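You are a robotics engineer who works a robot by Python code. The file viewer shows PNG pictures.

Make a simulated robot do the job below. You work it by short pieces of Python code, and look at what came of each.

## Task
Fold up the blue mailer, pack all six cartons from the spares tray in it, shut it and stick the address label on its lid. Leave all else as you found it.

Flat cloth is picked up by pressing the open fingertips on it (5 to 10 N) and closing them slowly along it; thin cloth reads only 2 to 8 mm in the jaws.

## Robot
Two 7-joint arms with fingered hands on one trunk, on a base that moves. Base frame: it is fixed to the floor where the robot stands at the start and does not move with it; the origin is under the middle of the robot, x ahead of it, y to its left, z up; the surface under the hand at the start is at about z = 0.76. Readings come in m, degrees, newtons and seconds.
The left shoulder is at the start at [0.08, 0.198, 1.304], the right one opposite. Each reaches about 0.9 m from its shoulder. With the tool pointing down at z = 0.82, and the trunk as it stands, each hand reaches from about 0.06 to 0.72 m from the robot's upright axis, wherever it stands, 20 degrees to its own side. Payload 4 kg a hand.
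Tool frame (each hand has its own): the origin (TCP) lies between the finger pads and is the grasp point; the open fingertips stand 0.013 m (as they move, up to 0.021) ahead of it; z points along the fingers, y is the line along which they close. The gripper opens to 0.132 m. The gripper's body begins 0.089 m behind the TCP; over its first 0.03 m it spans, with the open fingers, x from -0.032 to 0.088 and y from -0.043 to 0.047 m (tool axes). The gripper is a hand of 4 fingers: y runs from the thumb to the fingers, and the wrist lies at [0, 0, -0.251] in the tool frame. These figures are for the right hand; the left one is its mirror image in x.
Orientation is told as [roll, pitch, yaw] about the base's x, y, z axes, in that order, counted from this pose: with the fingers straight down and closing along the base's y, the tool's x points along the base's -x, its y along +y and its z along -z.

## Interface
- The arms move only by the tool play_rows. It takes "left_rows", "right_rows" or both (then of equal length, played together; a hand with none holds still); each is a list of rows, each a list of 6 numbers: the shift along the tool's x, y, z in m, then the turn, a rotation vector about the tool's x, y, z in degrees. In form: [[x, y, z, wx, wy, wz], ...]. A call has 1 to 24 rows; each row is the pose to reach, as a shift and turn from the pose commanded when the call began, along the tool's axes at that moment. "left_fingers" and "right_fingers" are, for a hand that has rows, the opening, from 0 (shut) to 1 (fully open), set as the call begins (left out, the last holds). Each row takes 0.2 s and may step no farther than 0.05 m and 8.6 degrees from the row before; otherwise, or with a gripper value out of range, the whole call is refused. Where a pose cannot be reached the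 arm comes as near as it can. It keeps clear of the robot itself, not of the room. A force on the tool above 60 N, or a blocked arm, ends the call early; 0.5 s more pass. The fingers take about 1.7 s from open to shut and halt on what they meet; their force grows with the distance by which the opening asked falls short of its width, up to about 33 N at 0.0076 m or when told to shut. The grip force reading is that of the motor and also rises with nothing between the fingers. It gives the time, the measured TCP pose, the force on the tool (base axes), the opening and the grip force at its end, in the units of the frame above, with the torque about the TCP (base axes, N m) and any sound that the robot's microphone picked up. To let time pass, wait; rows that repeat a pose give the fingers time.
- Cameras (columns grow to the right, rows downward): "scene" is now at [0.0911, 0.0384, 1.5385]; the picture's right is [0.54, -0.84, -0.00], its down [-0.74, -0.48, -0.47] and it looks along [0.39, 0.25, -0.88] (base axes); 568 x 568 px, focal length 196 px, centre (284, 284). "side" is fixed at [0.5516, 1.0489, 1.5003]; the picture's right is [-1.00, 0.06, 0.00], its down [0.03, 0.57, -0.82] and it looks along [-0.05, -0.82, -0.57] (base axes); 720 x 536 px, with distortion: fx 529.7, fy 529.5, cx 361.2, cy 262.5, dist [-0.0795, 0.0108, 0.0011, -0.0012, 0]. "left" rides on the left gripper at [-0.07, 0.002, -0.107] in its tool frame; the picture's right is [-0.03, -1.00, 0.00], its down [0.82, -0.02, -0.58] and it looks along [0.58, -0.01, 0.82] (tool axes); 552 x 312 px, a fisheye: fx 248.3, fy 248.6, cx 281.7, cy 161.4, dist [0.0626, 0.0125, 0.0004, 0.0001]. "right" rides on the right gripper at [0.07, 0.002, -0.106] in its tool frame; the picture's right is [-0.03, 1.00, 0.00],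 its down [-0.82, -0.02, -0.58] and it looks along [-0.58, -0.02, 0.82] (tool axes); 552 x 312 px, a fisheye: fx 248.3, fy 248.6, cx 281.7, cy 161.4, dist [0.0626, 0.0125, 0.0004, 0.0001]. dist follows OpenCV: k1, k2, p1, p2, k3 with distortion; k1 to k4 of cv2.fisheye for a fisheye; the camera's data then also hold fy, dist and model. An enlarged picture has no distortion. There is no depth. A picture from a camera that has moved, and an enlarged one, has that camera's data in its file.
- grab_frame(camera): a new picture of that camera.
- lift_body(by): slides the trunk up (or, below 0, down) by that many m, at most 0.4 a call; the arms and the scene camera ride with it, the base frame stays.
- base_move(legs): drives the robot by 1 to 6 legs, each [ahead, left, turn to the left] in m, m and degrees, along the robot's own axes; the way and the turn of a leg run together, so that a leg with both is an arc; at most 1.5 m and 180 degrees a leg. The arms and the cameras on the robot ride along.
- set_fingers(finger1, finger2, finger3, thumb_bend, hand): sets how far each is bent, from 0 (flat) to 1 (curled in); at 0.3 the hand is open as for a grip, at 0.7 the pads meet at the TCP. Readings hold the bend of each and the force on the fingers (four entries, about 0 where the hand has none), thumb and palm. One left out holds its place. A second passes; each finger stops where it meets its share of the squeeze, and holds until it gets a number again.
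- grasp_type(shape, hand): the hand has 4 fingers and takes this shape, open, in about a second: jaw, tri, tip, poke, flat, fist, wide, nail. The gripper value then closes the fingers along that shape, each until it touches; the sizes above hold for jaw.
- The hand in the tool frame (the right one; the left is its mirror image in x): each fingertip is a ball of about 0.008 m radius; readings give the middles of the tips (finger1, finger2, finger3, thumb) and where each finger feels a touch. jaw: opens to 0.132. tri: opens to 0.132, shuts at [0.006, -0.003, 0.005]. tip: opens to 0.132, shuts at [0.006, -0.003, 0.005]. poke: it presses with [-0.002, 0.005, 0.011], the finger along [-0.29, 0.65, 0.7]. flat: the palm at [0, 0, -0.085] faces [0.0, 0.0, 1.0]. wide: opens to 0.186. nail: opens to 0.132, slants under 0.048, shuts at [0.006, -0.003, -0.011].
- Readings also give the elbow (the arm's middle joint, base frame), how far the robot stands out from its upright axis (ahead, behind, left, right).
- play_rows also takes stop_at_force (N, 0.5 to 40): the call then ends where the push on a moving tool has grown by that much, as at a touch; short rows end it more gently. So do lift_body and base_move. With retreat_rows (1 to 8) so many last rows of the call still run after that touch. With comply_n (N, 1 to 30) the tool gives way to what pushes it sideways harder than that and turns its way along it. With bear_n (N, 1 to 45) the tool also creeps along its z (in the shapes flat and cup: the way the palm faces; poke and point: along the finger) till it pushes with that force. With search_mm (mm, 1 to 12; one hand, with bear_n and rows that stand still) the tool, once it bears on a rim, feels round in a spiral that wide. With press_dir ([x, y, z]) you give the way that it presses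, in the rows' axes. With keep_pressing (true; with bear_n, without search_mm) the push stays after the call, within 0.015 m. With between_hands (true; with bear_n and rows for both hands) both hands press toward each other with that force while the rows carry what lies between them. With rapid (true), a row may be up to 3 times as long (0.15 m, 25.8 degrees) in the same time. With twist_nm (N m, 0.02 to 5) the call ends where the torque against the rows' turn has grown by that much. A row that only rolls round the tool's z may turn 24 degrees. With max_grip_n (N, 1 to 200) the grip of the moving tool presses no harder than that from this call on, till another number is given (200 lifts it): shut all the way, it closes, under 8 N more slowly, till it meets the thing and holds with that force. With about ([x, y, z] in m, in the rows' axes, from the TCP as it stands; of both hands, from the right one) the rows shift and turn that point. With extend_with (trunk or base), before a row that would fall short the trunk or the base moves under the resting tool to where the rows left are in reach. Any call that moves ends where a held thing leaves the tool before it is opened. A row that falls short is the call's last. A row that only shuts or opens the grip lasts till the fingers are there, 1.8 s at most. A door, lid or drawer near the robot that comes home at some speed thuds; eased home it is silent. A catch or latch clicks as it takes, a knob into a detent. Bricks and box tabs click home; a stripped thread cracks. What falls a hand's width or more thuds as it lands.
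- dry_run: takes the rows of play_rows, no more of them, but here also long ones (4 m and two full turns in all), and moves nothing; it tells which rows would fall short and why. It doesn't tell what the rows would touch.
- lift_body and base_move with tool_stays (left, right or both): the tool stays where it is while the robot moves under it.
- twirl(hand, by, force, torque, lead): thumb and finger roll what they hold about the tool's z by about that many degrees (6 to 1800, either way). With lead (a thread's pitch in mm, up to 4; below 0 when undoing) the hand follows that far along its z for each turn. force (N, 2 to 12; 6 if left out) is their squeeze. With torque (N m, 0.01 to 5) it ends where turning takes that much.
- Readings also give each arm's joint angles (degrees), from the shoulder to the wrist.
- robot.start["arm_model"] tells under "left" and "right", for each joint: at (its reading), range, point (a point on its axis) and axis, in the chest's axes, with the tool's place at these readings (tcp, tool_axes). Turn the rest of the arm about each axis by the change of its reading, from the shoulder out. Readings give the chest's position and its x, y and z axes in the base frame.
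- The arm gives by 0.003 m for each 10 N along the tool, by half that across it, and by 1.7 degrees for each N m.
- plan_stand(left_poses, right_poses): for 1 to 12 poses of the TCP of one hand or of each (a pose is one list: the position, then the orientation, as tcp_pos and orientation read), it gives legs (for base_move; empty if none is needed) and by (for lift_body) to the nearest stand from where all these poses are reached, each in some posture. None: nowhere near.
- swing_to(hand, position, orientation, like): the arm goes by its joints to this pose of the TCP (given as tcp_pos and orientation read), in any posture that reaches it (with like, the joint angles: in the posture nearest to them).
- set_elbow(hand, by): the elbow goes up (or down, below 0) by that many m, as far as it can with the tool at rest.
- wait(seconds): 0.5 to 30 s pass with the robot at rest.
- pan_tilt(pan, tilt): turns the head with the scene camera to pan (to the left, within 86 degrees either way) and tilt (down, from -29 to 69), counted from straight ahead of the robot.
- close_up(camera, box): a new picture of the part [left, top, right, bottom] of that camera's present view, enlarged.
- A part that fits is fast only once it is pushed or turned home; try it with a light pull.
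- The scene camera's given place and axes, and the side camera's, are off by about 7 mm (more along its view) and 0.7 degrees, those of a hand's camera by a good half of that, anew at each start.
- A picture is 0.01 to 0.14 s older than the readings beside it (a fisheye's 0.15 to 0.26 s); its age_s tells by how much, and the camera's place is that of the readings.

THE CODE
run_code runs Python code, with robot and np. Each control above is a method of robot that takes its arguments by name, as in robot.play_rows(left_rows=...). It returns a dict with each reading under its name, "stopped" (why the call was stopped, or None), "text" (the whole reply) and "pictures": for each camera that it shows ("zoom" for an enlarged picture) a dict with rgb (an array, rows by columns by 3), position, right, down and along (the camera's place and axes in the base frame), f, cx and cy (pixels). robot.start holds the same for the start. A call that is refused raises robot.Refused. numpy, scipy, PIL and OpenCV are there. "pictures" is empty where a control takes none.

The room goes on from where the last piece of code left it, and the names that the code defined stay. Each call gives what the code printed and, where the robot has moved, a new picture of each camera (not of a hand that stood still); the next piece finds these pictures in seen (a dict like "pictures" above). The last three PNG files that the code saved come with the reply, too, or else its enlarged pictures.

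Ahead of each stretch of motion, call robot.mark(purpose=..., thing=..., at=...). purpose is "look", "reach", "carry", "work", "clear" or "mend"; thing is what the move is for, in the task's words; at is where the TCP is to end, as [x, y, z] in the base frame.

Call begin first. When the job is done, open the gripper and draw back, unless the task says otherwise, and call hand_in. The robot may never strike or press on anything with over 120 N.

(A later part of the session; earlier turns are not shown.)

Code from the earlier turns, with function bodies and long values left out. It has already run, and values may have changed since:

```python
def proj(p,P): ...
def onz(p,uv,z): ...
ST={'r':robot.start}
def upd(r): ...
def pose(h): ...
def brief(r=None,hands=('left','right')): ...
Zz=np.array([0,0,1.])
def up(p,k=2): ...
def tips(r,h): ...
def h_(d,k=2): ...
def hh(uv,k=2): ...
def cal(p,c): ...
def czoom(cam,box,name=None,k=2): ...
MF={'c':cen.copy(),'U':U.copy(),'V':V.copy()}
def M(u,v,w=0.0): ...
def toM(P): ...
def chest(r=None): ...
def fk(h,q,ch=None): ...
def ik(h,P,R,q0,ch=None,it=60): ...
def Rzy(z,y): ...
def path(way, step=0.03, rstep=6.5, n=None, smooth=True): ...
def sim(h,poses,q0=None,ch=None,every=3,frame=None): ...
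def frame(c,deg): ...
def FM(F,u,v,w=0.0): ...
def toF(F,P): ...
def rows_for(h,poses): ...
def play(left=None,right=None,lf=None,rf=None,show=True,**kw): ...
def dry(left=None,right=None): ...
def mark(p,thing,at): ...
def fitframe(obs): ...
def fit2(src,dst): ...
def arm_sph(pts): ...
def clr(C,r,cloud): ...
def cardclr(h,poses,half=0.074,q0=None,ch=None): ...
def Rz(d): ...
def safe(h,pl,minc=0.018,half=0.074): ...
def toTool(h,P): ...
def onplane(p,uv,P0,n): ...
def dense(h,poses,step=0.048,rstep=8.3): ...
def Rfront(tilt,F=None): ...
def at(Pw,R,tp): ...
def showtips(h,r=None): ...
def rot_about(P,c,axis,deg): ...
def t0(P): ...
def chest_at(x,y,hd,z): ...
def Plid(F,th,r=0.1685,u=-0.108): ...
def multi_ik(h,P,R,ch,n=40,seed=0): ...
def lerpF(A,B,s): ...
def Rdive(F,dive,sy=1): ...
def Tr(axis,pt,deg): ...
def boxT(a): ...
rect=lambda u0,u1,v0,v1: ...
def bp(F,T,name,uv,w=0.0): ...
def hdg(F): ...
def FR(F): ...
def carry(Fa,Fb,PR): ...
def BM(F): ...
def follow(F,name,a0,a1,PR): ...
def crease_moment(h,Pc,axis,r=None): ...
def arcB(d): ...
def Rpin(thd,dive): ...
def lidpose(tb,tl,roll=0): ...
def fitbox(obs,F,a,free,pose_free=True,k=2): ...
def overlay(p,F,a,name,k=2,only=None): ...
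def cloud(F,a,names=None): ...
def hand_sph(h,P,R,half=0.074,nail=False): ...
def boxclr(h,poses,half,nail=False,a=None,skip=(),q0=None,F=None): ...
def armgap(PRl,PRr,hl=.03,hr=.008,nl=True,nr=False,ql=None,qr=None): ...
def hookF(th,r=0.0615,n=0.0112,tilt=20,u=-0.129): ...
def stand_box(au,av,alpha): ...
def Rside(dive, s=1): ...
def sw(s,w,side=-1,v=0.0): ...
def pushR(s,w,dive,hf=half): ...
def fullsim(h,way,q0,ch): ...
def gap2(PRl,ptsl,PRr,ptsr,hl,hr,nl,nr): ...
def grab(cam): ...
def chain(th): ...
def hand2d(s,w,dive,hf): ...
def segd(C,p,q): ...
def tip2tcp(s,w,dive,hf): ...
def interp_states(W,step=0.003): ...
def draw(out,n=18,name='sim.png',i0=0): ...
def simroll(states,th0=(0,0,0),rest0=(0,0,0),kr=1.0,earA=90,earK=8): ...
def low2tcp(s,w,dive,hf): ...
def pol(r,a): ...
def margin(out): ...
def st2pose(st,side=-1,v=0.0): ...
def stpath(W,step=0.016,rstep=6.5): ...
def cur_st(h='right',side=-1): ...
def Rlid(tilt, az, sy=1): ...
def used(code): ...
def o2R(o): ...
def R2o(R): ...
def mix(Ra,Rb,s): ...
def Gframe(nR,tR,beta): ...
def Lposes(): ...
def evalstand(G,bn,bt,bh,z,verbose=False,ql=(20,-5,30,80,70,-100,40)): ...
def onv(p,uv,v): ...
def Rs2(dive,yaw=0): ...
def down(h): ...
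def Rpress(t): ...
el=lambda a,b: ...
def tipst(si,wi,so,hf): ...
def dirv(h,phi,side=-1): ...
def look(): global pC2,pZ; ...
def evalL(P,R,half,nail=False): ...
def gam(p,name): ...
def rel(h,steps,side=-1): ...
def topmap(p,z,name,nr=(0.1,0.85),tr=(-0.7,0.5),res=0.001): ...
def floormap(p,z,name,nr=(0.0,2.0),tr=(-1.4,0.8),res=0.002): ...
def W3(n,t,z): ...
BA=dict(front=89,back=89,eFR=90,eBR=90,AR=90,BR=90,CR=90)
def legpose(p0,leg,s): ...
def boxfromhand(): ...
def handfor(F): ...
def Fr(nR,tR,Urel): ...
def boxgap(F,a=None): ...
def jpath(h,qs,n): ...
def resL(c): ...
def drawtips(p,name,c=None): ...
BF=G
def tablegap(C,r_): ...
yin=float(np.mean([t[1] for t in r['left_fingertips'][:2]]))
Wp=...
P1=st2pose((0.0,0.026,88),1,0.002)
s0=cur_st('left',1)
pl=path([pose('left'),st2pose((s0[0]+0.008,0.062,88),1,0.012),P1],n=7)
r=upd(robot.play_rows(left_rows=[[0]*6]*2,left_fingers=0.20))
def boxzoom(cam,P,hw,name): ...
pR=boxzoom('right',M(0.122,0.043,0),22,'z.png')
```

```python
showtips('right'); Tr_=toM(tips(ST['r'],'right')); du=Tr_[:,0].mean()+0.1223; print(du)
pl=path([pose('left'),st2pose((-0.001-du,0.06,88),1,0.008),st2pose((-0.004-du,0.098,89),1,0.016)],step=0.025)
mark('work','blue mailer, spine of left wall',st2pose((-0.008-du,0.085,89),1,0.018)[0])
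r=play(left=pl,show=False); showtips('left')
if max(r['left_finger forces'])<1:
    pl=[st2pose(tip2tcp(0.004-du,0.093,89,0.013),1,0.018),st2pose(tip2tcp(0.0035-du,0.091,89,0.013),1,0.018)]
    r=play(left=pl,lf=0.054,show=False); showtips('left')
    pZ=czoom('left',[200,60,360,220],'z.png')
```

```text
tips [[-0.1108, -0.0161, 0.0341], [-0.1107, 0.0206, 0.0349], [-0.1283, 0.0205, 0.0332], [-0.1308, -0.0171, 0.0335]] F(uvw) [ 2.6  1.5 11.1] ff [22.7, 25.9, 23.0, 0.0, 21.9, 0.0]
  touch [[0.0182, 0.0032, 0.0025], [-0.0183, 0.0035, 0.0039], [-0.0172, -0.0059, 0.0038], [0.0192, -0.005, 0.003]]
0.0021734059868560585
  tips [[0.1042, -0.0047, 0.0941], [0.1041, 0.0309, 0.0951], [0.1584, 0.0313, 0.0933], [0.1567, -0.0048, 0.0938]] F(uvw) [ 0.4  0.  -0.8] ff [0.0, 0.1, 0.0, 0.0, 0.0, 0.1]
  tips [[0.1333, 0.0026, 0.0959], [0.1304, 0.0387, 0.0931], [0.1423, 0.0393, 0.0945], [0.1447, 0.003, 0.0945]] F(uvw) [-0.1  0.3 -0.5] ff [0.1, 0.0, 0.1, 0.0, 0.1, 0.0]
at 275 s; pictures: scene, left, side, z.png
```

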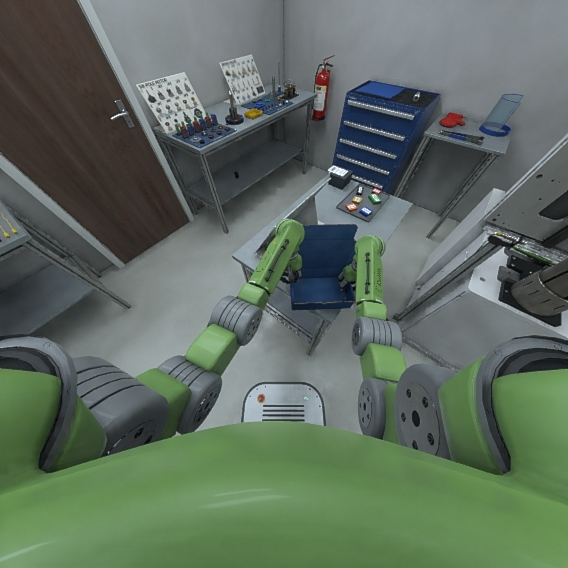

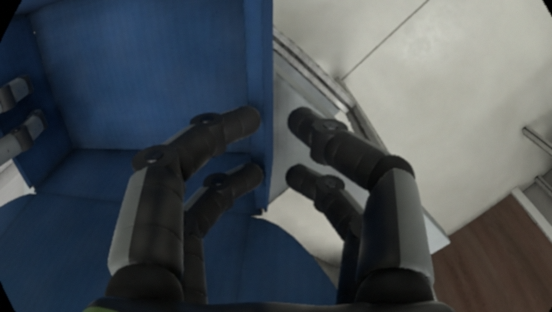

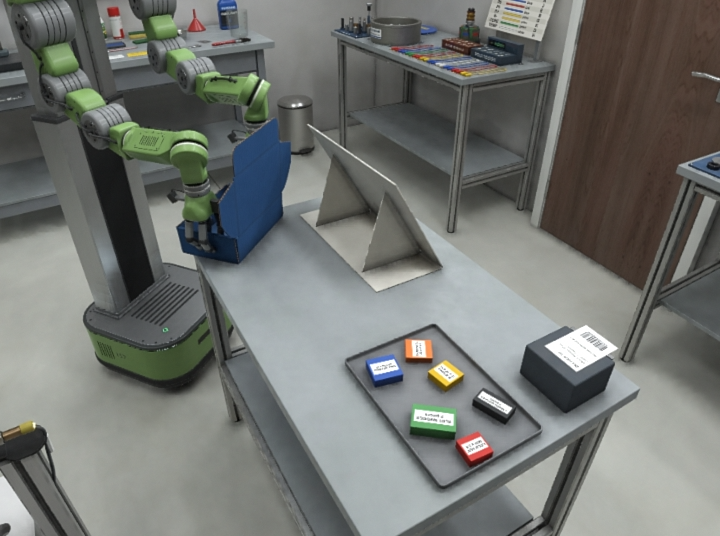

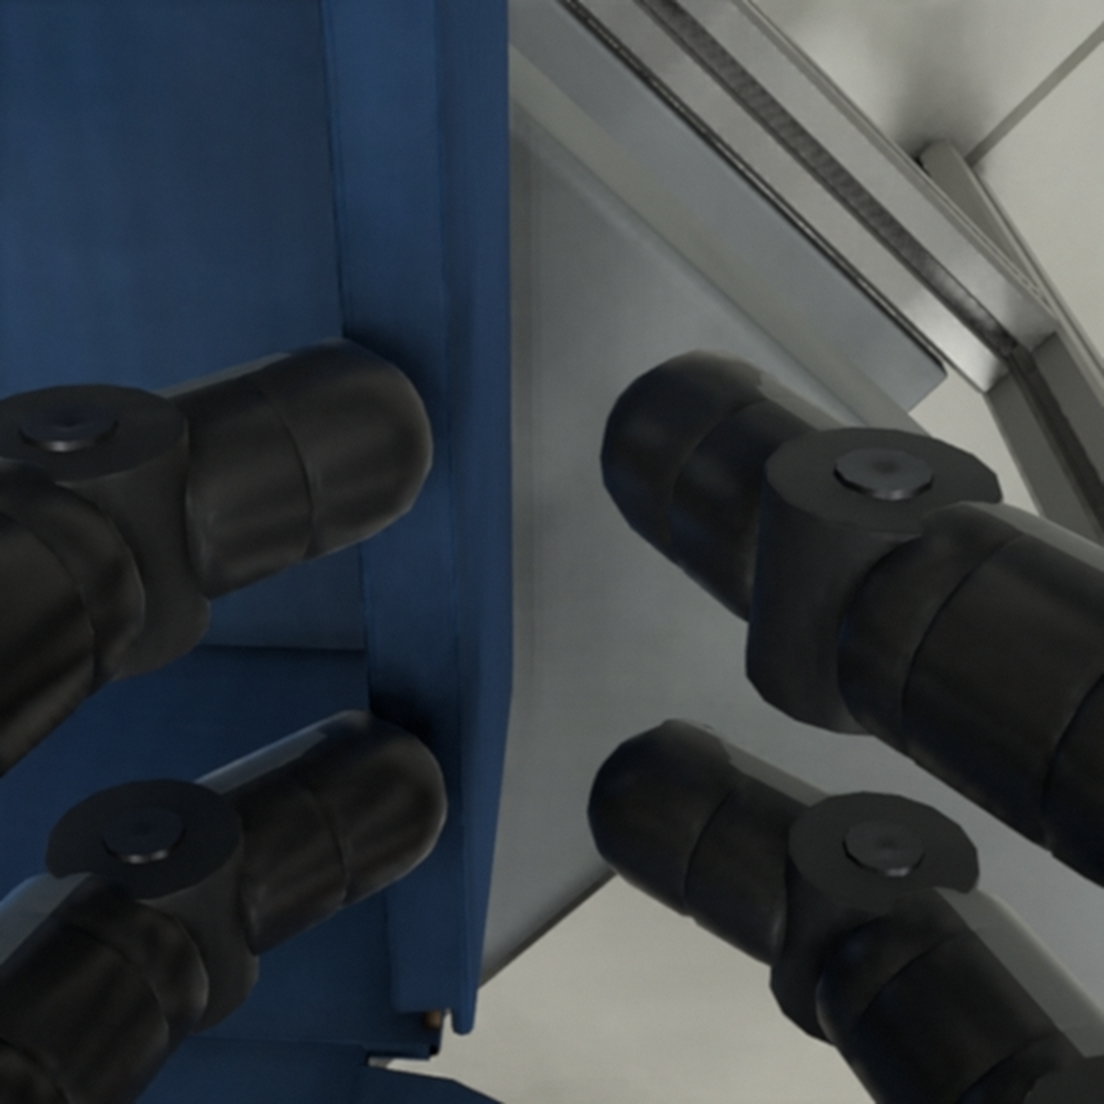

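```python
E=[toM(onz(pZ,hh(xy,2),0.7635+0.0765))[0] for xy in [(325,0),(395,1008),(438,0),(455,800)]]; print(np.round(E,4))
ui=np.interp(0.02,[E[0][1],E[1][1]],[E[0][0],E[1][0]]); s0=cur_st('left',1); utip=0.125-s0[0]-0.013; print(ui,utip)
ds=utip-(ui+0.0045); print(ds)
pl=rel('left',[(ds,-0.005),(ds,-0.009)],side=1)
r=play(left=pl,show=False); showtips('left')
r=upd(robot.play_rows(left_rows=[[0]*6]*6,bear_n=25,press_dir=down('left'))); brief(r); showtips('left'); print([l for l in r['text'].split('\n') if l.startswith('heard')])
pR=boxzoom('right',M(0.122,0.043,0),22,'z.png')
```

```text
[[ 0.1227 -0.0277  0.0765]
 [ 0.1238  0.0795  0.0765]
 [ 0.1313 -0.0279  0.0765]
 [ 0.1312  0.0491  0.0765]]
0.12320079033709938 0.12412153134102323
-0.003579258996076154
  tips [[0.1287, 0.002, 0.0835], [0.1284, 0.0384, 0.0833], [0.1519, 0.0388, 0.0817], [0.1534, 0.0025, 0.0825]] F(uvw) [ 0.2 -1.4  3.1] ff [2.4, 1.1, 0.1, 0.0, 0.0, 0.0]
  touch [[-0.017, 0.0106, 0.0124], [0.0205, 0.0106, 0.0118], None, None]
t 277.8 stopped: None | base [1.2322, -0.5767, 154.4] chest z 1.2916
  left [0.74, -0.3116, 0.8492] [1.8, 0.4, -23.0] F [4.8, -8.5, 27.3] open 0.0093 grip 0.1 ff [13.7, 13.6, 0.0, 0.0, 0.0, 0.1] elbow [0.936, -0.5519, 1.094] q [-24.0, 16.7, 48.3, 33.1, 42.2, -119.8, -22.4]
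  right [0.8587, -0.0822, 0.8004] [1.5, -0.5, 157.7] F [-3.7, -0.6, 8.9] open 0.0116 grip 25.0 ff [22.1, 25.3, 23.1, 0.0, 22.6, 0.0] elbow [1.1085, -0.259, 1.0544] q [10.9, 5.1, 48.7, 42.2, 41.7, -118.4, -64.1]
  tips [[0.1287, 0.0037, 0.0814], [0.1291, 0.0409, 0.0817], [0.151, 0.0405, 0.0798], [0.1527, 0.0042, 0.0803]] F(uvw) [ 6.  -7.7 27.3] ff [13.7, 13.6, 0.0, 0.0, 0.0, 0.1]
  touch [[-0.019, 0.0113, 0.0119], [0.0176, 0.0102, 0.012], None, None]
[]
at 278 s; pictures: scene, left, side, z.png
```

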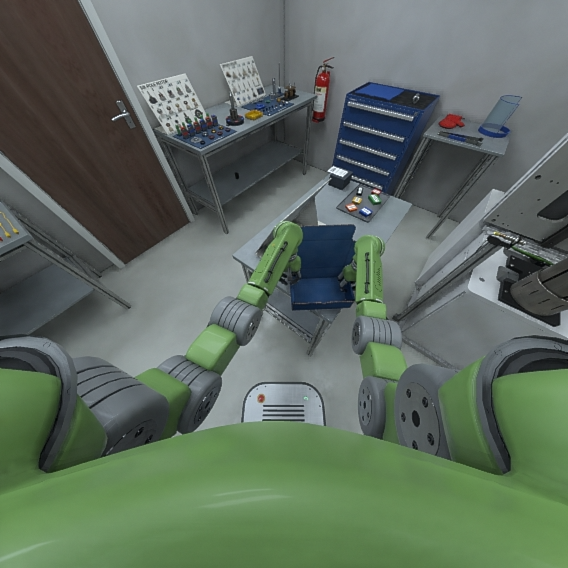

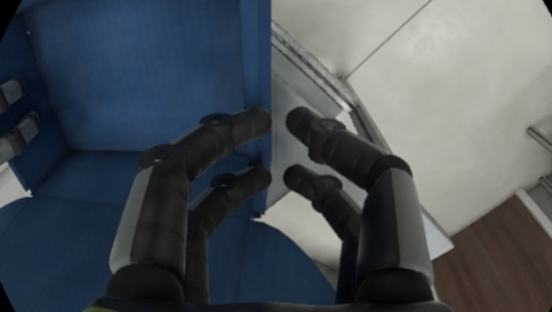

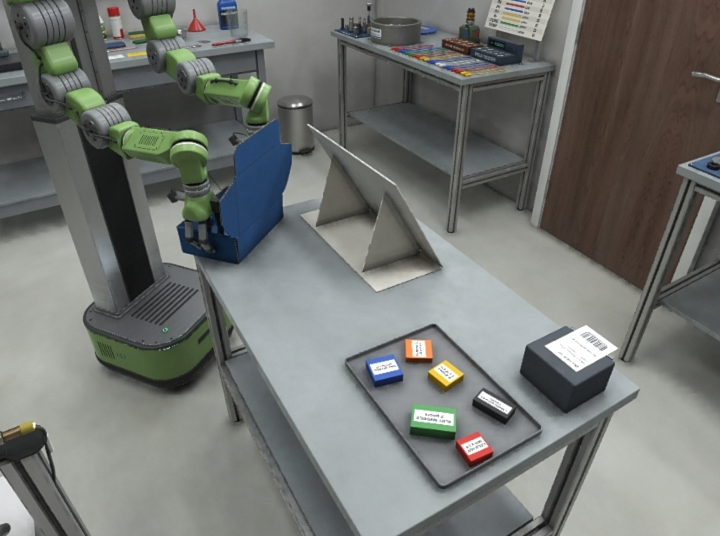

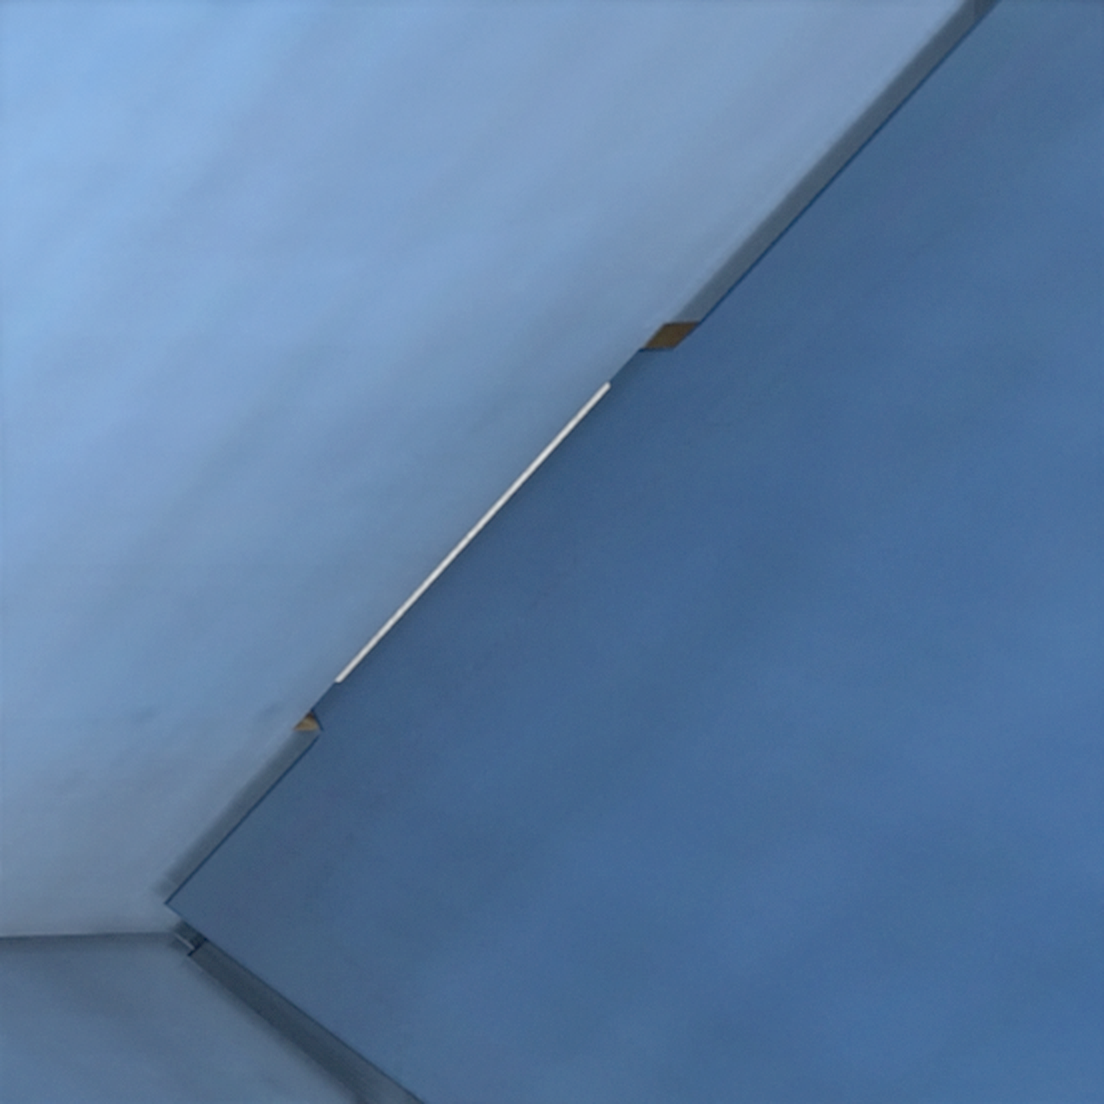

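```python
pl=rel('left',[(0.001,0.016),(0.0062,0.018),(0.0062,0.010)],side=1)
r=play(left=pl,show=False); showtips('left')
r=upd(robot.play_rows(left_rows=[[0]*6]*5,bear_n=25,press_dir=down('left'))); brief(r); showtips('left'); print([l for l in r['text'].split('\n') if l.startswith('heard')])
pR=boxzoom('right',M(0.122,0.043,0),22,'z.png')
```

```text
tips [[0.1124, 0.0025, 0.0742], [0.1116, 0.0384, 0.075], [0.1434, 0.0393, 0.0757], [0.145, 0.003, 0.0765]] F(uvw) [-2.9 -0.4 -0.7] ff [1.5, 1.3, 0.0, 0.1, 0.0, 0.0]
  touch [[-0.0185, 0.0129, 0.0094], [0.0186, 0.0123, 0.0093], None, None]
t 280.4 stopped: None | base [1.2322, -0.5766, 154.4] chest z 1.2909
  left [0.7448, -0.3013, 0.8228] [1.5, 0.2, -23.0] F [4.3, 8.6, 4.0] open 0.0095 grip 0.0 ff [4.8, 4.6, 0.0, 0.0, 0.1, 0.0] elbow [0.9378, -0.5456, 1.0843] q [-25.0, 18.3, 44.1, 32.3, 39.4, -114.9, -24.1]
  right [0.8579, -0.0813, 0.7998] [1.7, -0.3, 157.7] F [-1.7, -2.0, 12.3] open 0.012 grip 25.2 ff [23.0, 25.9, 23.9, 0.0, 22.3, 0.0] elbow [1.1114, -0.2581, 1.0547] q [10.9, 4.4, 49.5, 42.6, 42.1, -119.0, -63.7]
  tips [[0.1135, 0.0028, 0.0546], [0.1131, 0.0396, 0.0527], [0.1397, 0.04, 0.0534], [0.1413, 0.0037, 0.0541]] F(uvw) [-9.6 -0.6  4. ] ff [4.8, 4.6, 0.0, 0.0, 0.1, 0.0]
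  touch [[-0.0178, 0.0079, 0.0053], [0.0179, 0.0077, 0.0049], None, None]
[]
at 280 s; pictures: scene, left, side, z.png
```

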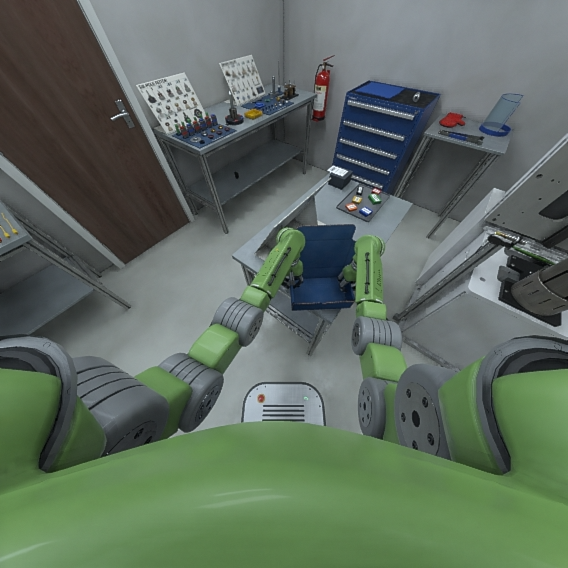

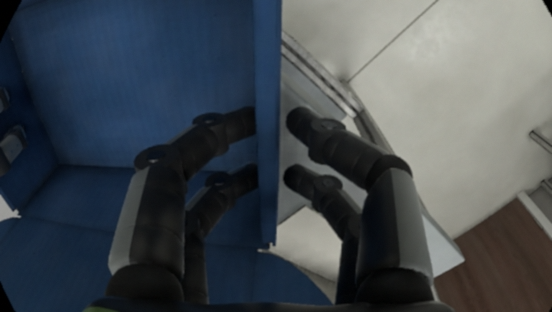

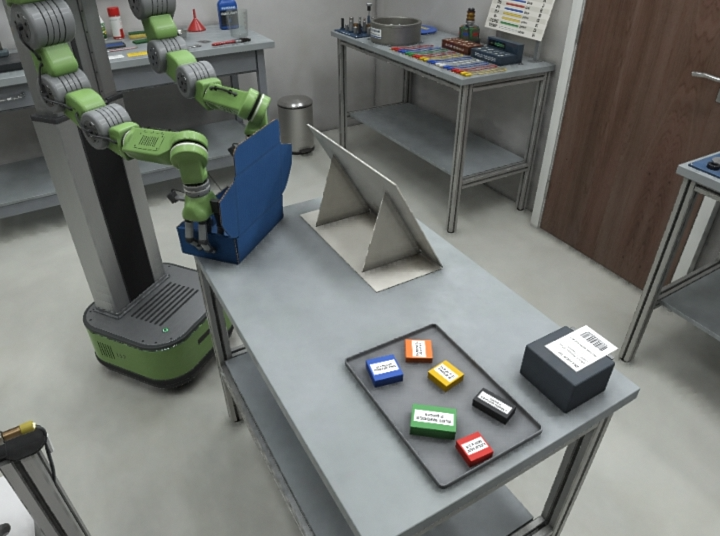

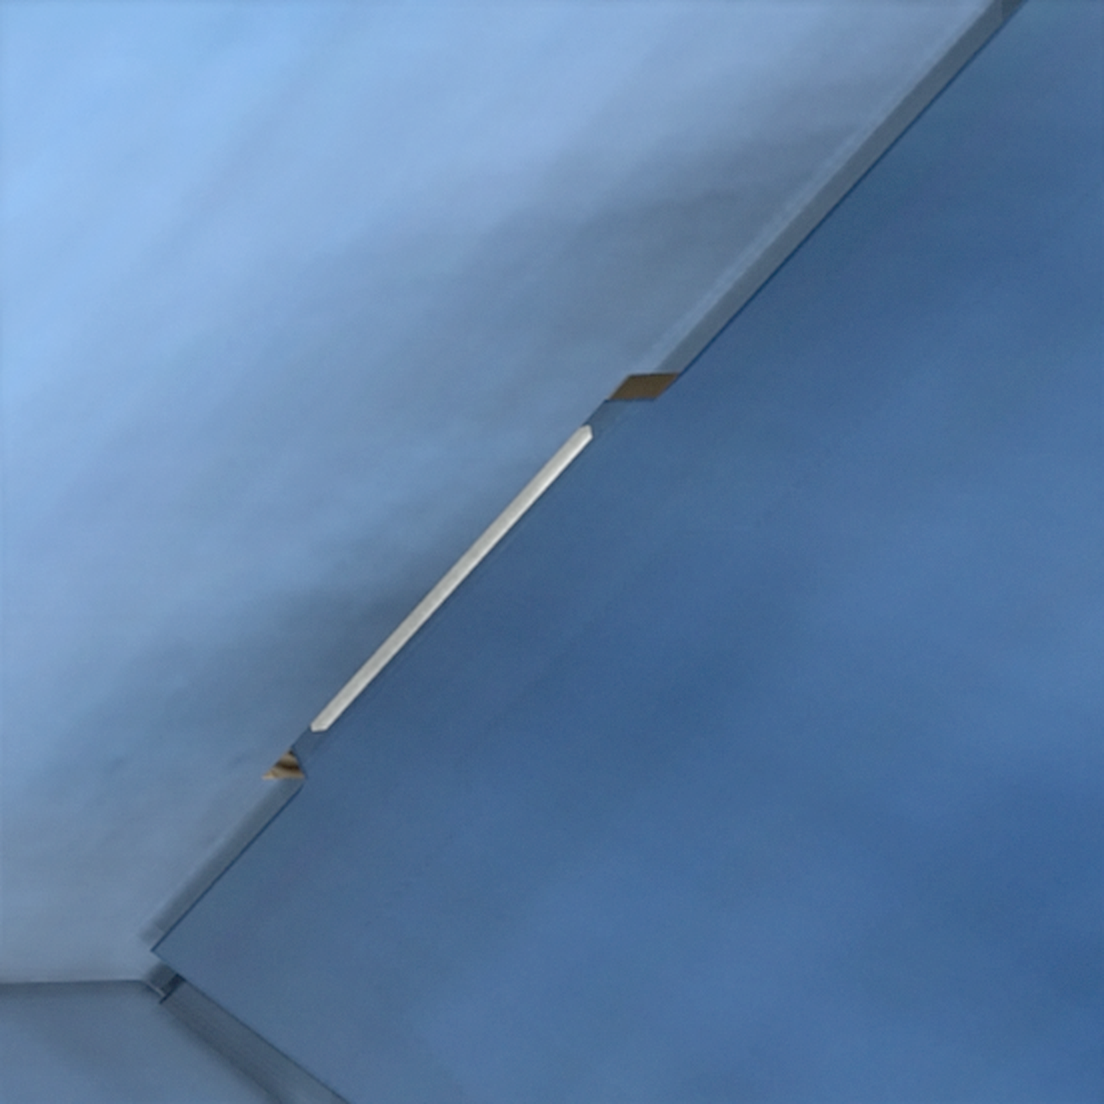

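```python
brief(); MF.update(BF); showtips('left'); showtips('right')
p=czoom('scene',[240,220,360,340],'a.png')
p=grab('left'); up(p,2).save('b.png')
p=grab('right'); up(p,2).save('c.png')
```

```text
t 280.4 stopped: None | base [1.2322, -0.5766, 154.4] chest z 1.2909
  left [0.7448, -0.3013, 0.8228] [1.5, 0.2, -23.0] F [4.3, 8.6, 4.0] open 0.0095 grip 0.0 ff [4.8, 4.6, 0.0, 0.0, 0.1, 0.0] elbow [0.9378, -0.5456, 1.0843] q [-25.0, 18.3, 44.1, 32.3, 39.4, -114.9, -24.1]
  right [0.8579, -0.0813, 0.7998] [1.7, -0.3, 157.7] F [-1.7, -2.0, 12.3] open 0.012 grip 25.2 ff [23.0, 25.9, 23.9, 0.0, 22.3, 0.0] elbow [1.1114, -0.2581, 1.0547] q [10.9, 4.4, 49.5, 42.6, 42.1, -119.0, -63.7]
  tips [[0.1135, 0.0028, 0.0546], [0.1131, 0.0396, 0.0527], [0.1397, 0.04, 0.0534], [0.1413, 0.0037, 0.0541]] F(uvw) [-9.6 -0.6  4. ] ff [4.8, 4.6, 0.0, 0.0, 0.1, 0.0]
  touch [[-0.0178, 0.0079, 0.0053], [0.0179, 0.0077, 0.0049], None, None]
  tips [[-0.1111, -0.0154, 0.0333], [-0.1111, 0.0213, 0.0342], [-0.1303, 0.0204, 0.0317], [-0.1294, -0.0159, 0.0323]] F(uvw) [ 2.5  0.8 12.3] ff [23.0, 25.9, 23.9, 0.0, 22.3, 0.0]
  touch [[0.0175, 0.0045, 0.0029], [-0.0171, 0.0028, 0.003], [-0.0182, -0.0064, 0.0039], [0.0191, -0.0062, 0.0032]]
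at 280 s; pictures: a.png, b.png, c.png
```

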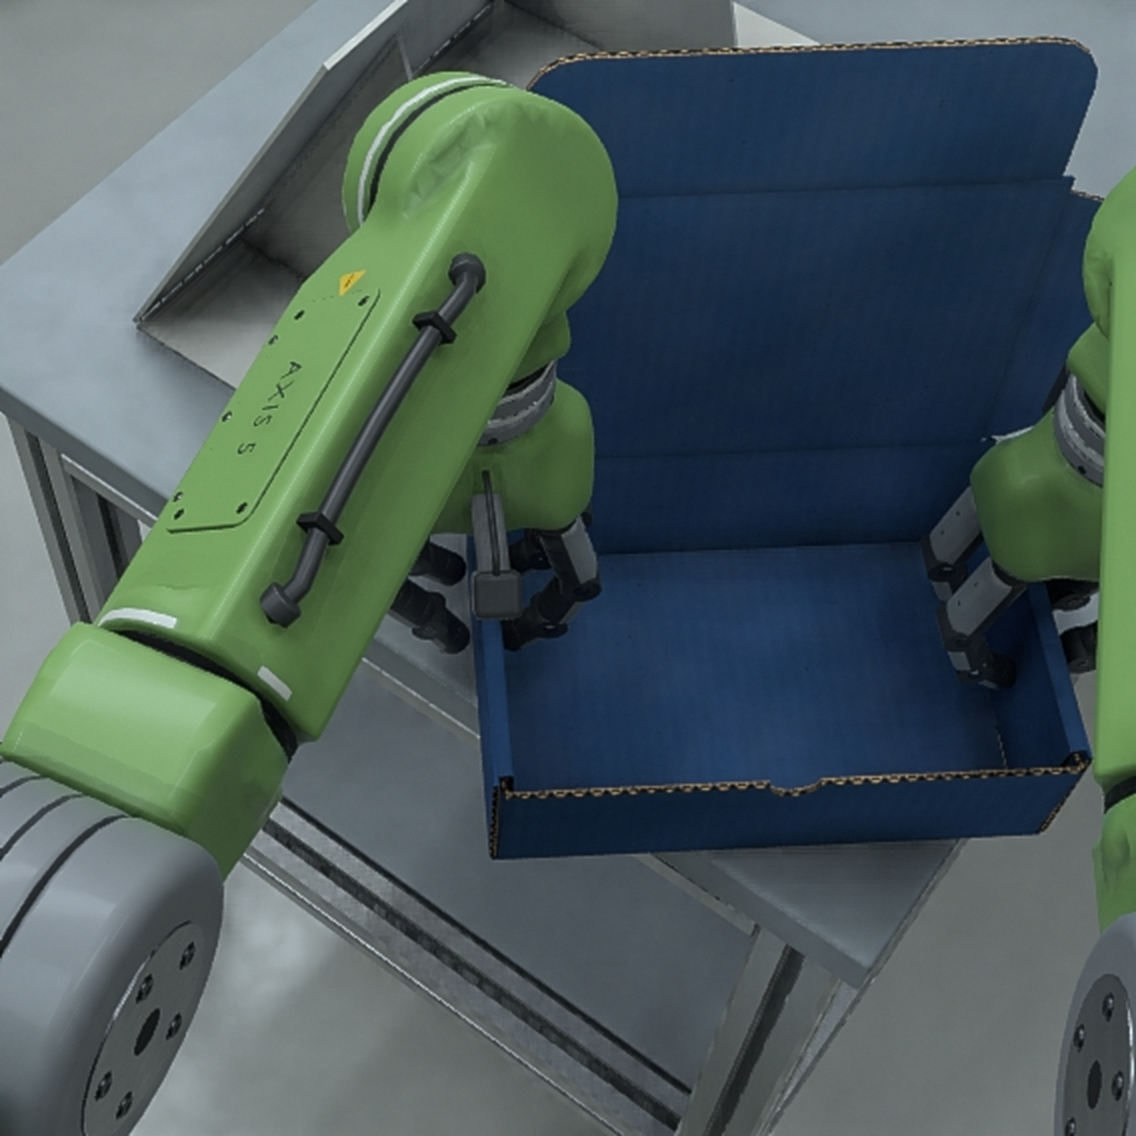

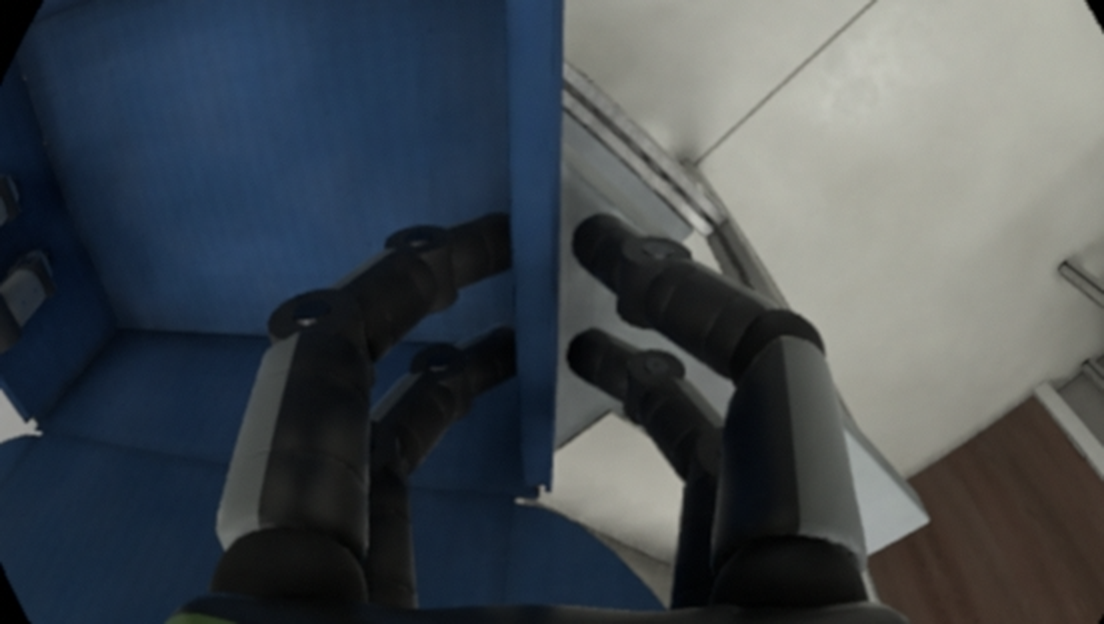

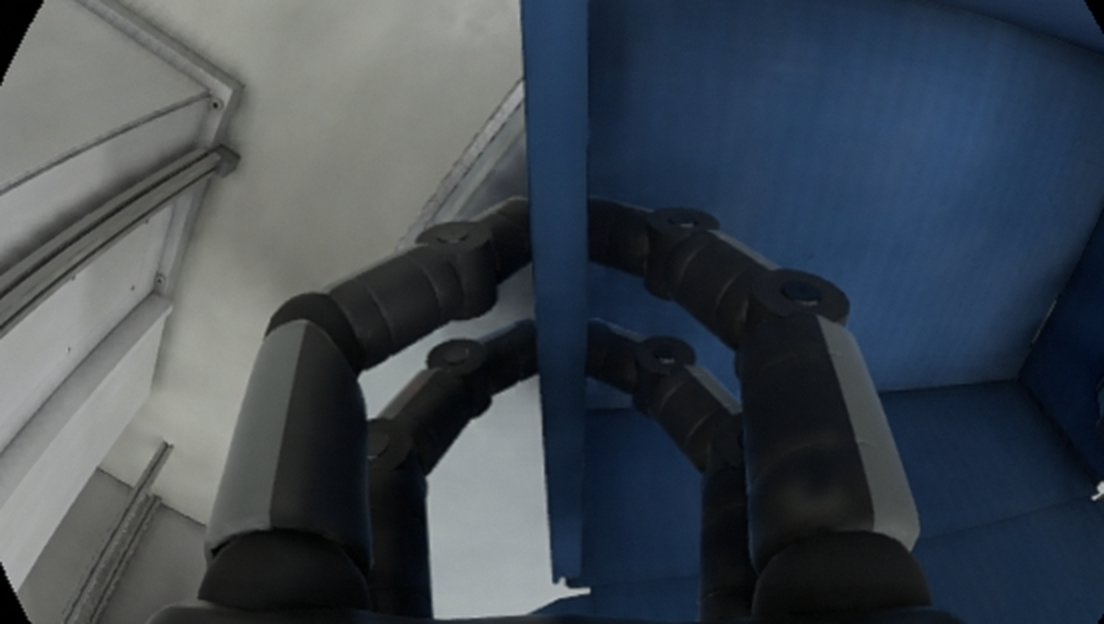

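```python
q=boxzoom('right',M(0.122,0.043,0),22,'z.png')
q=boxzoom('left',M(-0.117,0.043,0),22,'z2.png')
q=boxzoom('left',M(0.127,0.0,0.075),45,'z3.png')
print(BA)
print(ST['r']['text'])
```

```text
{'front': np.float64(85.27675129260713), 'back': np.float64(84.1312060149538), 'eFR': 90, 'eBR': 90, 'AR': 90, 'BR': 90, 'CR': 90, 'lid': np.float64(2.4074976432145148), 'AL': np.float64(2.2569658612876315), 'CL': np.float64(-2.2322714016953515), 'eFL': 84, 'eBL': 84}
time_s: 280.4
left_tcp_pos: [0.7448, -0.3013, 0.8228]
left_orientation: [1.5, 0.2, -23.0]
left_wrist_force: [4.3, 8.6, 4.0]
left_mean force: [2.88, 7.52, 3.75]
left_ft_torque: [0.08, -0.06, 0.02]
left_opening: 0.0095
left_grasp_force: 0.0
left_shape: wide
left_bend: [0.66, 0.66, 0.67, 0.67]
left_finger forces: [4.8, 4.6, 0.0, 0.0, 0.1, 0.0]
left_fingertips: [[-0.0188, 0.0141, 0.005], [0.018, 0.0144, 0.007], [0.0184, -0.0122, 0.0056], [-0.0179, -0.0137, 0.0048]]
left_touch: [[-0.0178, 0.0079, 0.0053], [0.0179, 0.0077, 0.0049], -, -]
left_joint angles: [-25.0, 18.3, 44.1, 32.3, 39.4, -114.9, -24.1]
left_elbow: [0.9378, -0.5456, 1.0843]
right_tcp_pos: [0.8579, -0.0813, 0.7998]
right_orientation: [1.7, -0.3, 157.7]
right_wrist_force: [-1.7, -2.0, 12.3]
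right_mean force: [-1.2, -1.48, 11.74]
right_still pressing with: 12
right_ft_torque: [0.1, -0.05, 0.01]
right_opening: 0.012
right_grasp_force: 25.2
right_shape: wide
right_bend: [0.71, 0.71, 0.69, 0.66]
right_finger forces: [23.0, 25.9, 23.9, 0.0, 22.3, 0.0]
right_fingertips: [[0.018, 0.0079, 0.0031], [-0.0187, 0.0076, 0.0024], [-0.0176, -0.0117, 0.0043], [0.0187, -0.0104, 0.0036]]
right_touch: [[0.0175, 0.0045, 0.0029], [-0.0171, 0.0028, 0.003], [-0.0182, -0.0064, 0.0039], [0.0191, -0.0062, 0.0032]]
right_joint angles: [10.9, 4.4, 49.5, 42.6, 42.1, -119.0, -63.7]
right_elbow: [1.1114, -0.2581, 1.0547]
left joints allow a turn about the tool's z of: [150.0, -200.0]
trunk travel left (down, up): [-0.7, 0.14]
robot x, y, heading: [1.2322, -0.5766, 154.4]
stands out: [0.616, 0.275, 0.286, 0.349]
chest position: [1.2325, -0.5712, 1.2909]
chest axes: [[-0.9016, 0.4326, -0.001], [-0.4326, -0.9016, 0.0012], [-0.0004, 0.0015, 1.0]]
head pan, tilt: [0.0, 58.1]
stops so far: 3
at 280 s; pictures: z.png, z2.png, z3.png
```

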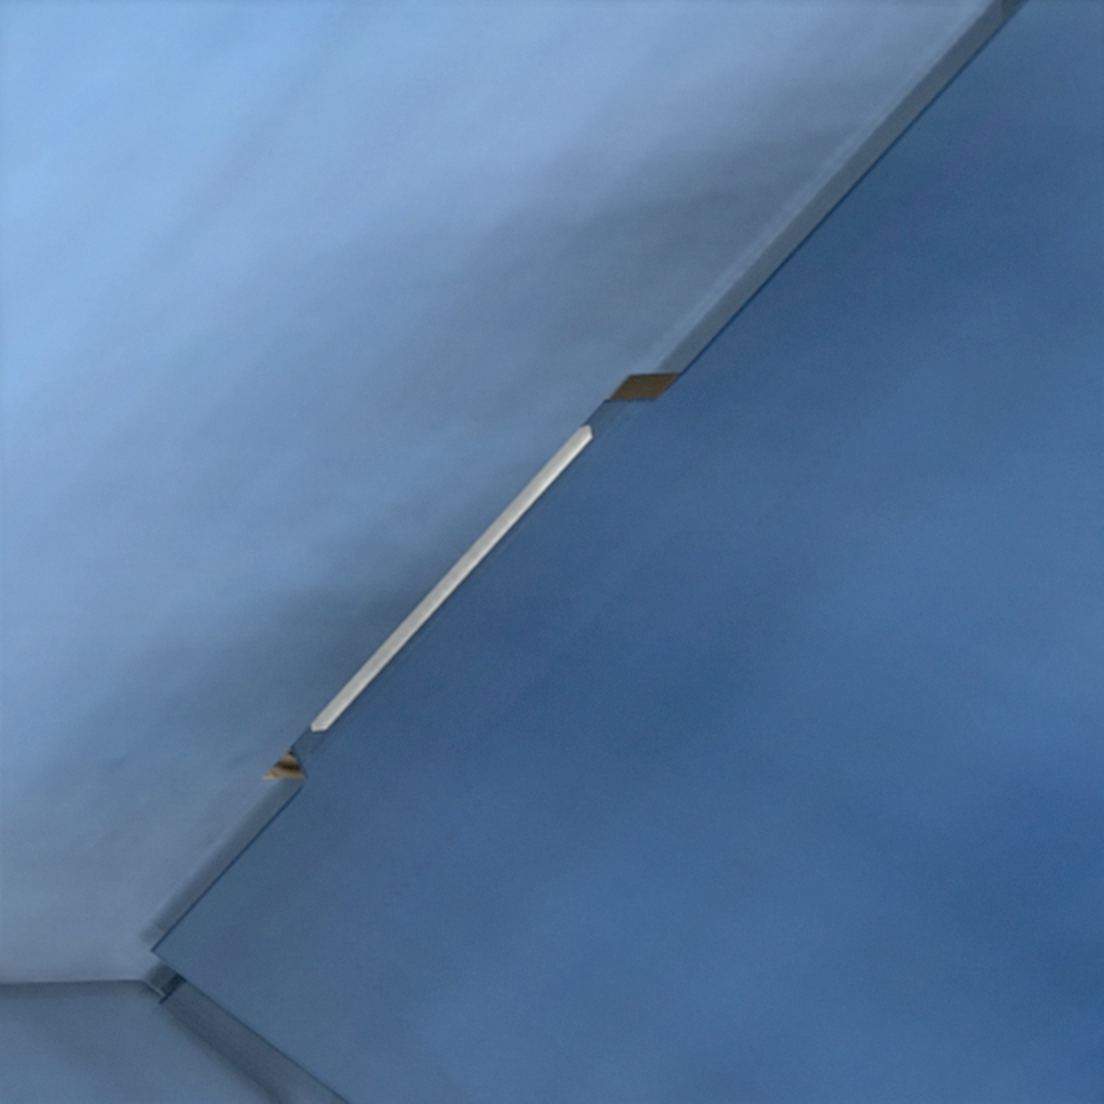

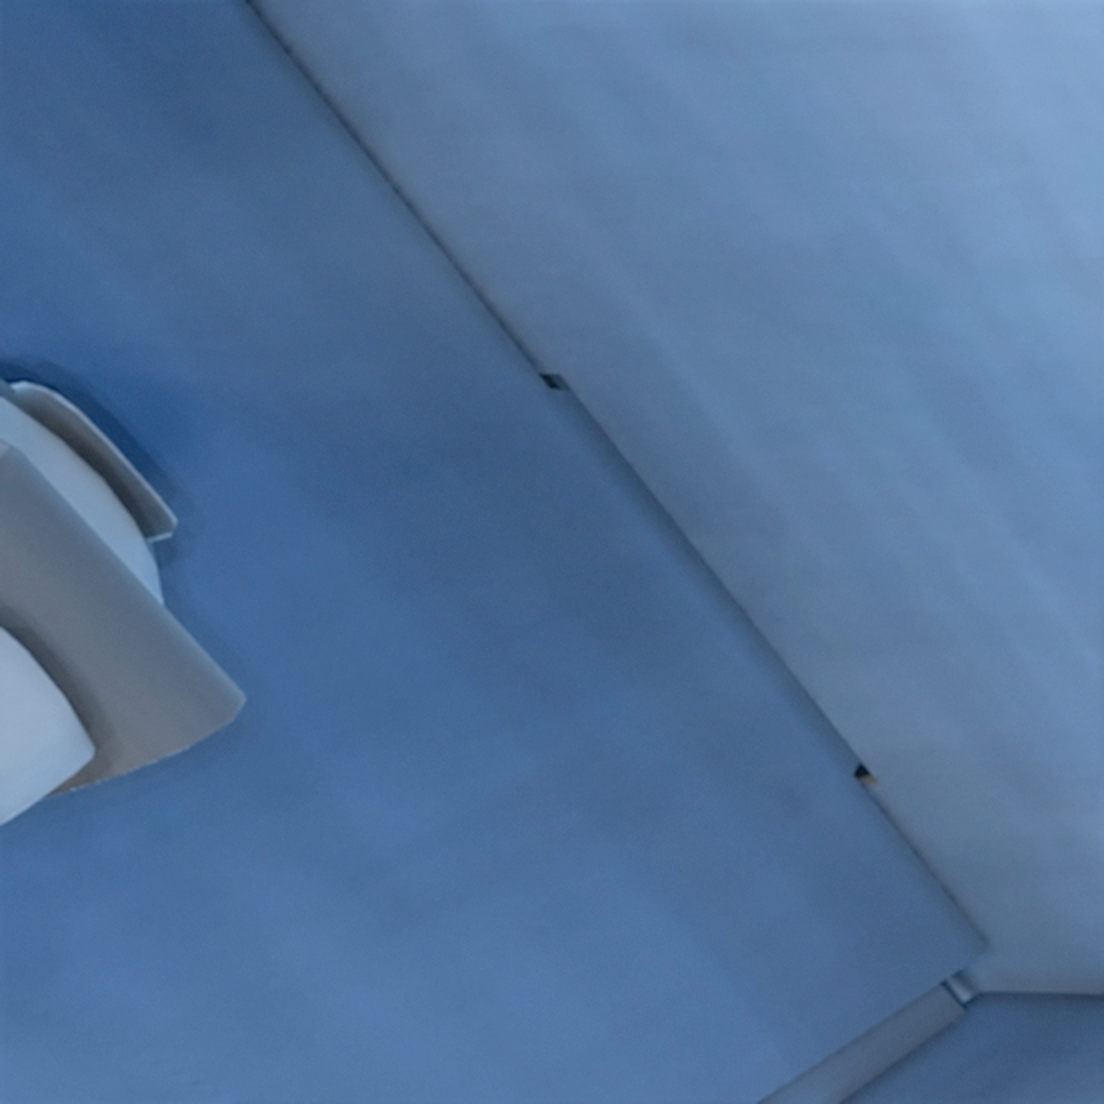

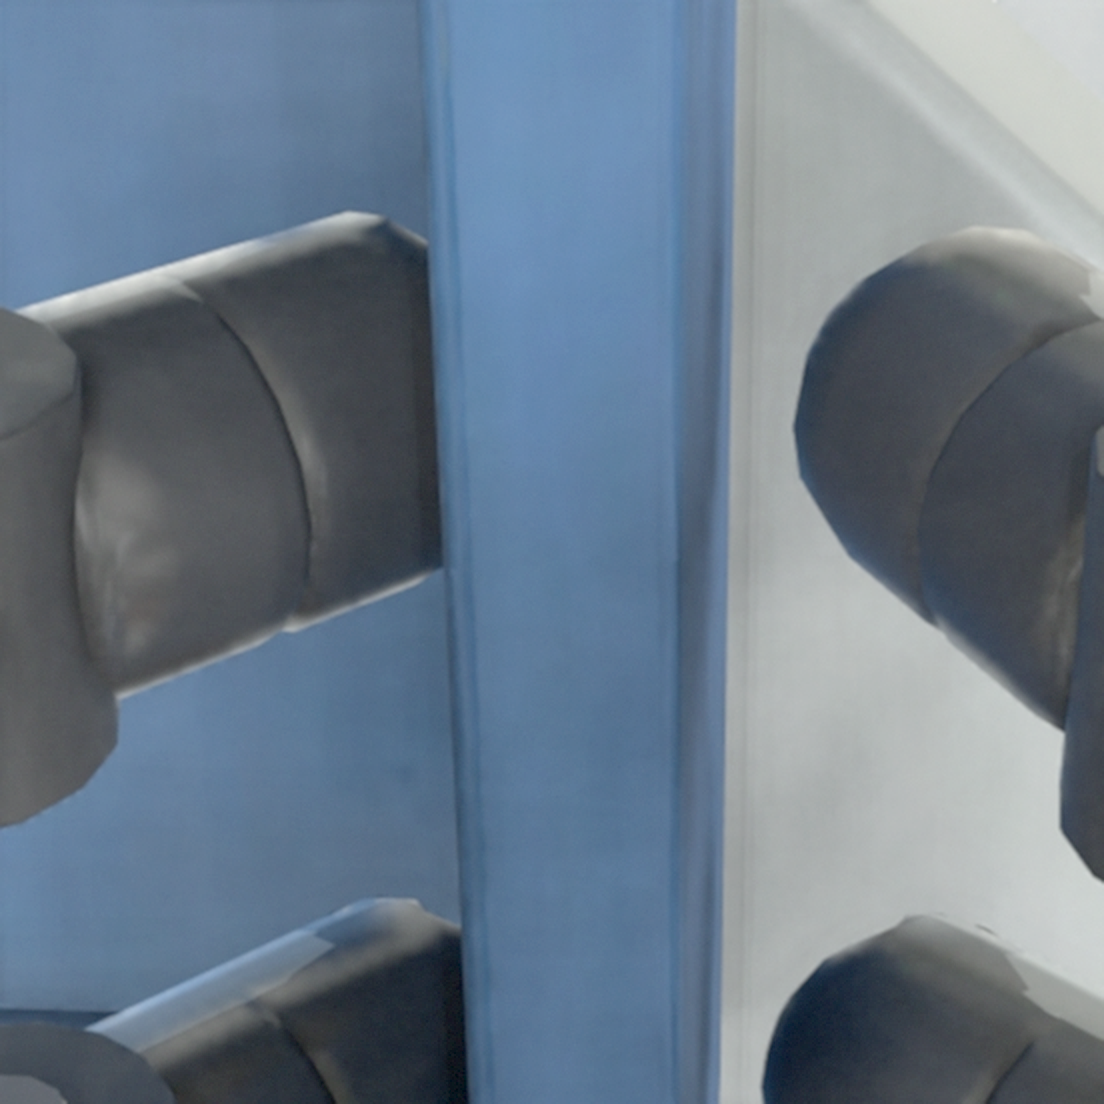

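```python
P,R=pose('left')
mark('mend','mailer side wall',P+0.042*Zz)
r=play(left=[(P,R)]*2,lf=0.17)
showtips('left')
if max(r['left_finger forces'])<1.0:
    P,R=pose('left'); r=play(left=path([(P,R),(P+0.042*Zz,R)],step=0.025)); showtips('left')
```

```text
t 282.8 stopped: None | base [1.2321, -0.5766, 154.4] chest z 1.2911
  left [0.746, -0.3004, 0.8225] [1.9, 0.1, -23.0] F [0.6, -0.2, -0.5] open 0.0311 grip 0.0 ff [0.0, 0.0, 0.1, 0.1, 0.0, 0.0] elbow [0.9355, -0.5448, 1.0848] q [-25.4, 18.6, 43.9, 32.1, 39.4, -114.6, -23.9]
  right [0.8578, -0.0815, 0.7998] [1.6, -0.3, 157.7] F [-0.4, -0.8, 12.6] open 0.0119 grip 24.6 ff [22.0, 25.9, 23.7, 0.1, 23.1, 0.0] elbow [1.1114, -0.2581, 1.0547] q [10.9, 4.4, 49.5, 42.6, 42.0, -119.1, -63.8]
  TEXT: left joints allow a turn about the tool's z of: [150.0, -200.0] | stops so far: 3
  tips [[0.1025, 0.0022, 0.0545], [0.1022, 0.0388, 0.0539], [0.1496, 0.0394, 0.0519], [0.1501, 0.0033, 0.0526]] F(uvw) [-0.  -0.6 -0.5] ff [0.0, 0.0, 0.1, 0.1, 0.0, 0.0]
t 283.7 stopped: None | base [1.2321, -0.5766, 154.4] chest z 1.2911
  left [0.7441, -0.3063, 0.8629] [1.2, 0.1, -23.0] F [0.2, 0.2, -0.1] open 0.0311 grip 0.0 ff [0.1, 0.0, 0.0, 0.0, 0.0, 0.0] elbow [0.9385, -0.5502, 1.1024] q [-24.9, 16.0, 51.7, 32.0, 43.5, -122.6, -19.9]
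  right [0.8578, -0.0813, 0.7998] [1.6, -0.3, 157.7] F [-0.3, -1.1, 11.7] open 0.0118 grip 25.1 ff [21.9, 25.7, 23.2, 0.0, 22.8, 0.0] elbow [1.1114, -0.2581, 1.0547] q [11.0, 4.4, 49.5, 42.6, 42.0, -119.0, -63.9]
  TEXT: left joints allow a turn about the tool's z of: [160.0, -200.0] | stops so far: 3
  tips [[0.1087, 0.0016, 0.0946], [0.1084, 0.0382, 0.094], [0.1559, 0.0389, 0.0925], [0.1563, 0.0028, 0.0933]] F(uvw) [-0.3 -0.1 -0.1] ff [0.1, 0.0, 0.0, 0.0, 0.0, 0.0]
at 284 s; pictures: scene, left, side
```

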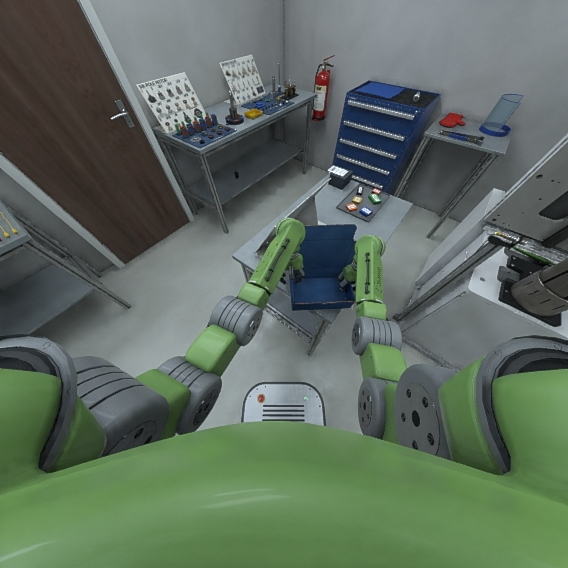

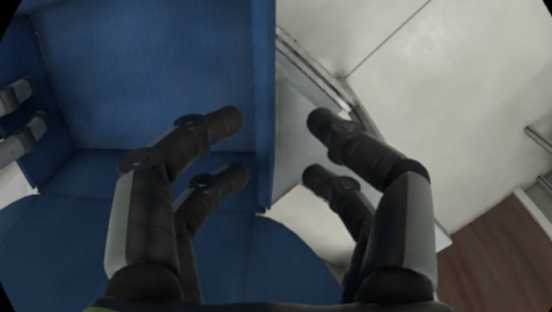

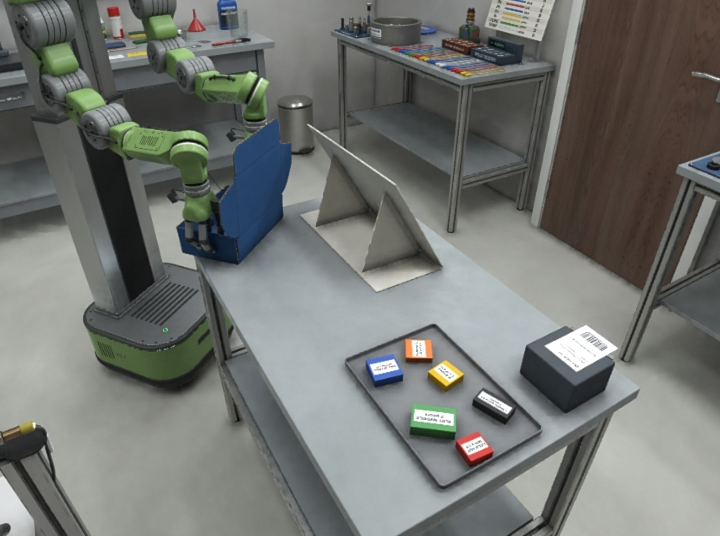

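```python
q=boxzoom('left',M(0.127,0.02,0.077),50,'z3.png')
im=up(q,2); from PIL import ImageDraw
d=ImageDraw.Draw(im)
for u in [0.120,0.125,0.130,0.135]:
    pts=proj(q,np.array([M(u,v,0.077) for v in (-0.01,0.05)]))*2
    d.line([tuple(pts[0]),tuple(pts[1])],fill=(255,0,0),width=1); d.text(tuple(pts[0]),str(u),fill=(255,255,0))
for T_ in tips(ST['r'],'left'):
    x,y=proj(q,T_)[0]*2; d.ellipse([x-4,y-4,x+4,y+4],outline=(0,255,0))
im.save('z.png')
q2=boxzoom('right',M(0.122,0.043,0),22,'z2.png')
```

```text
at 284 s; pictures: z3.png, z.png, z2.png
```

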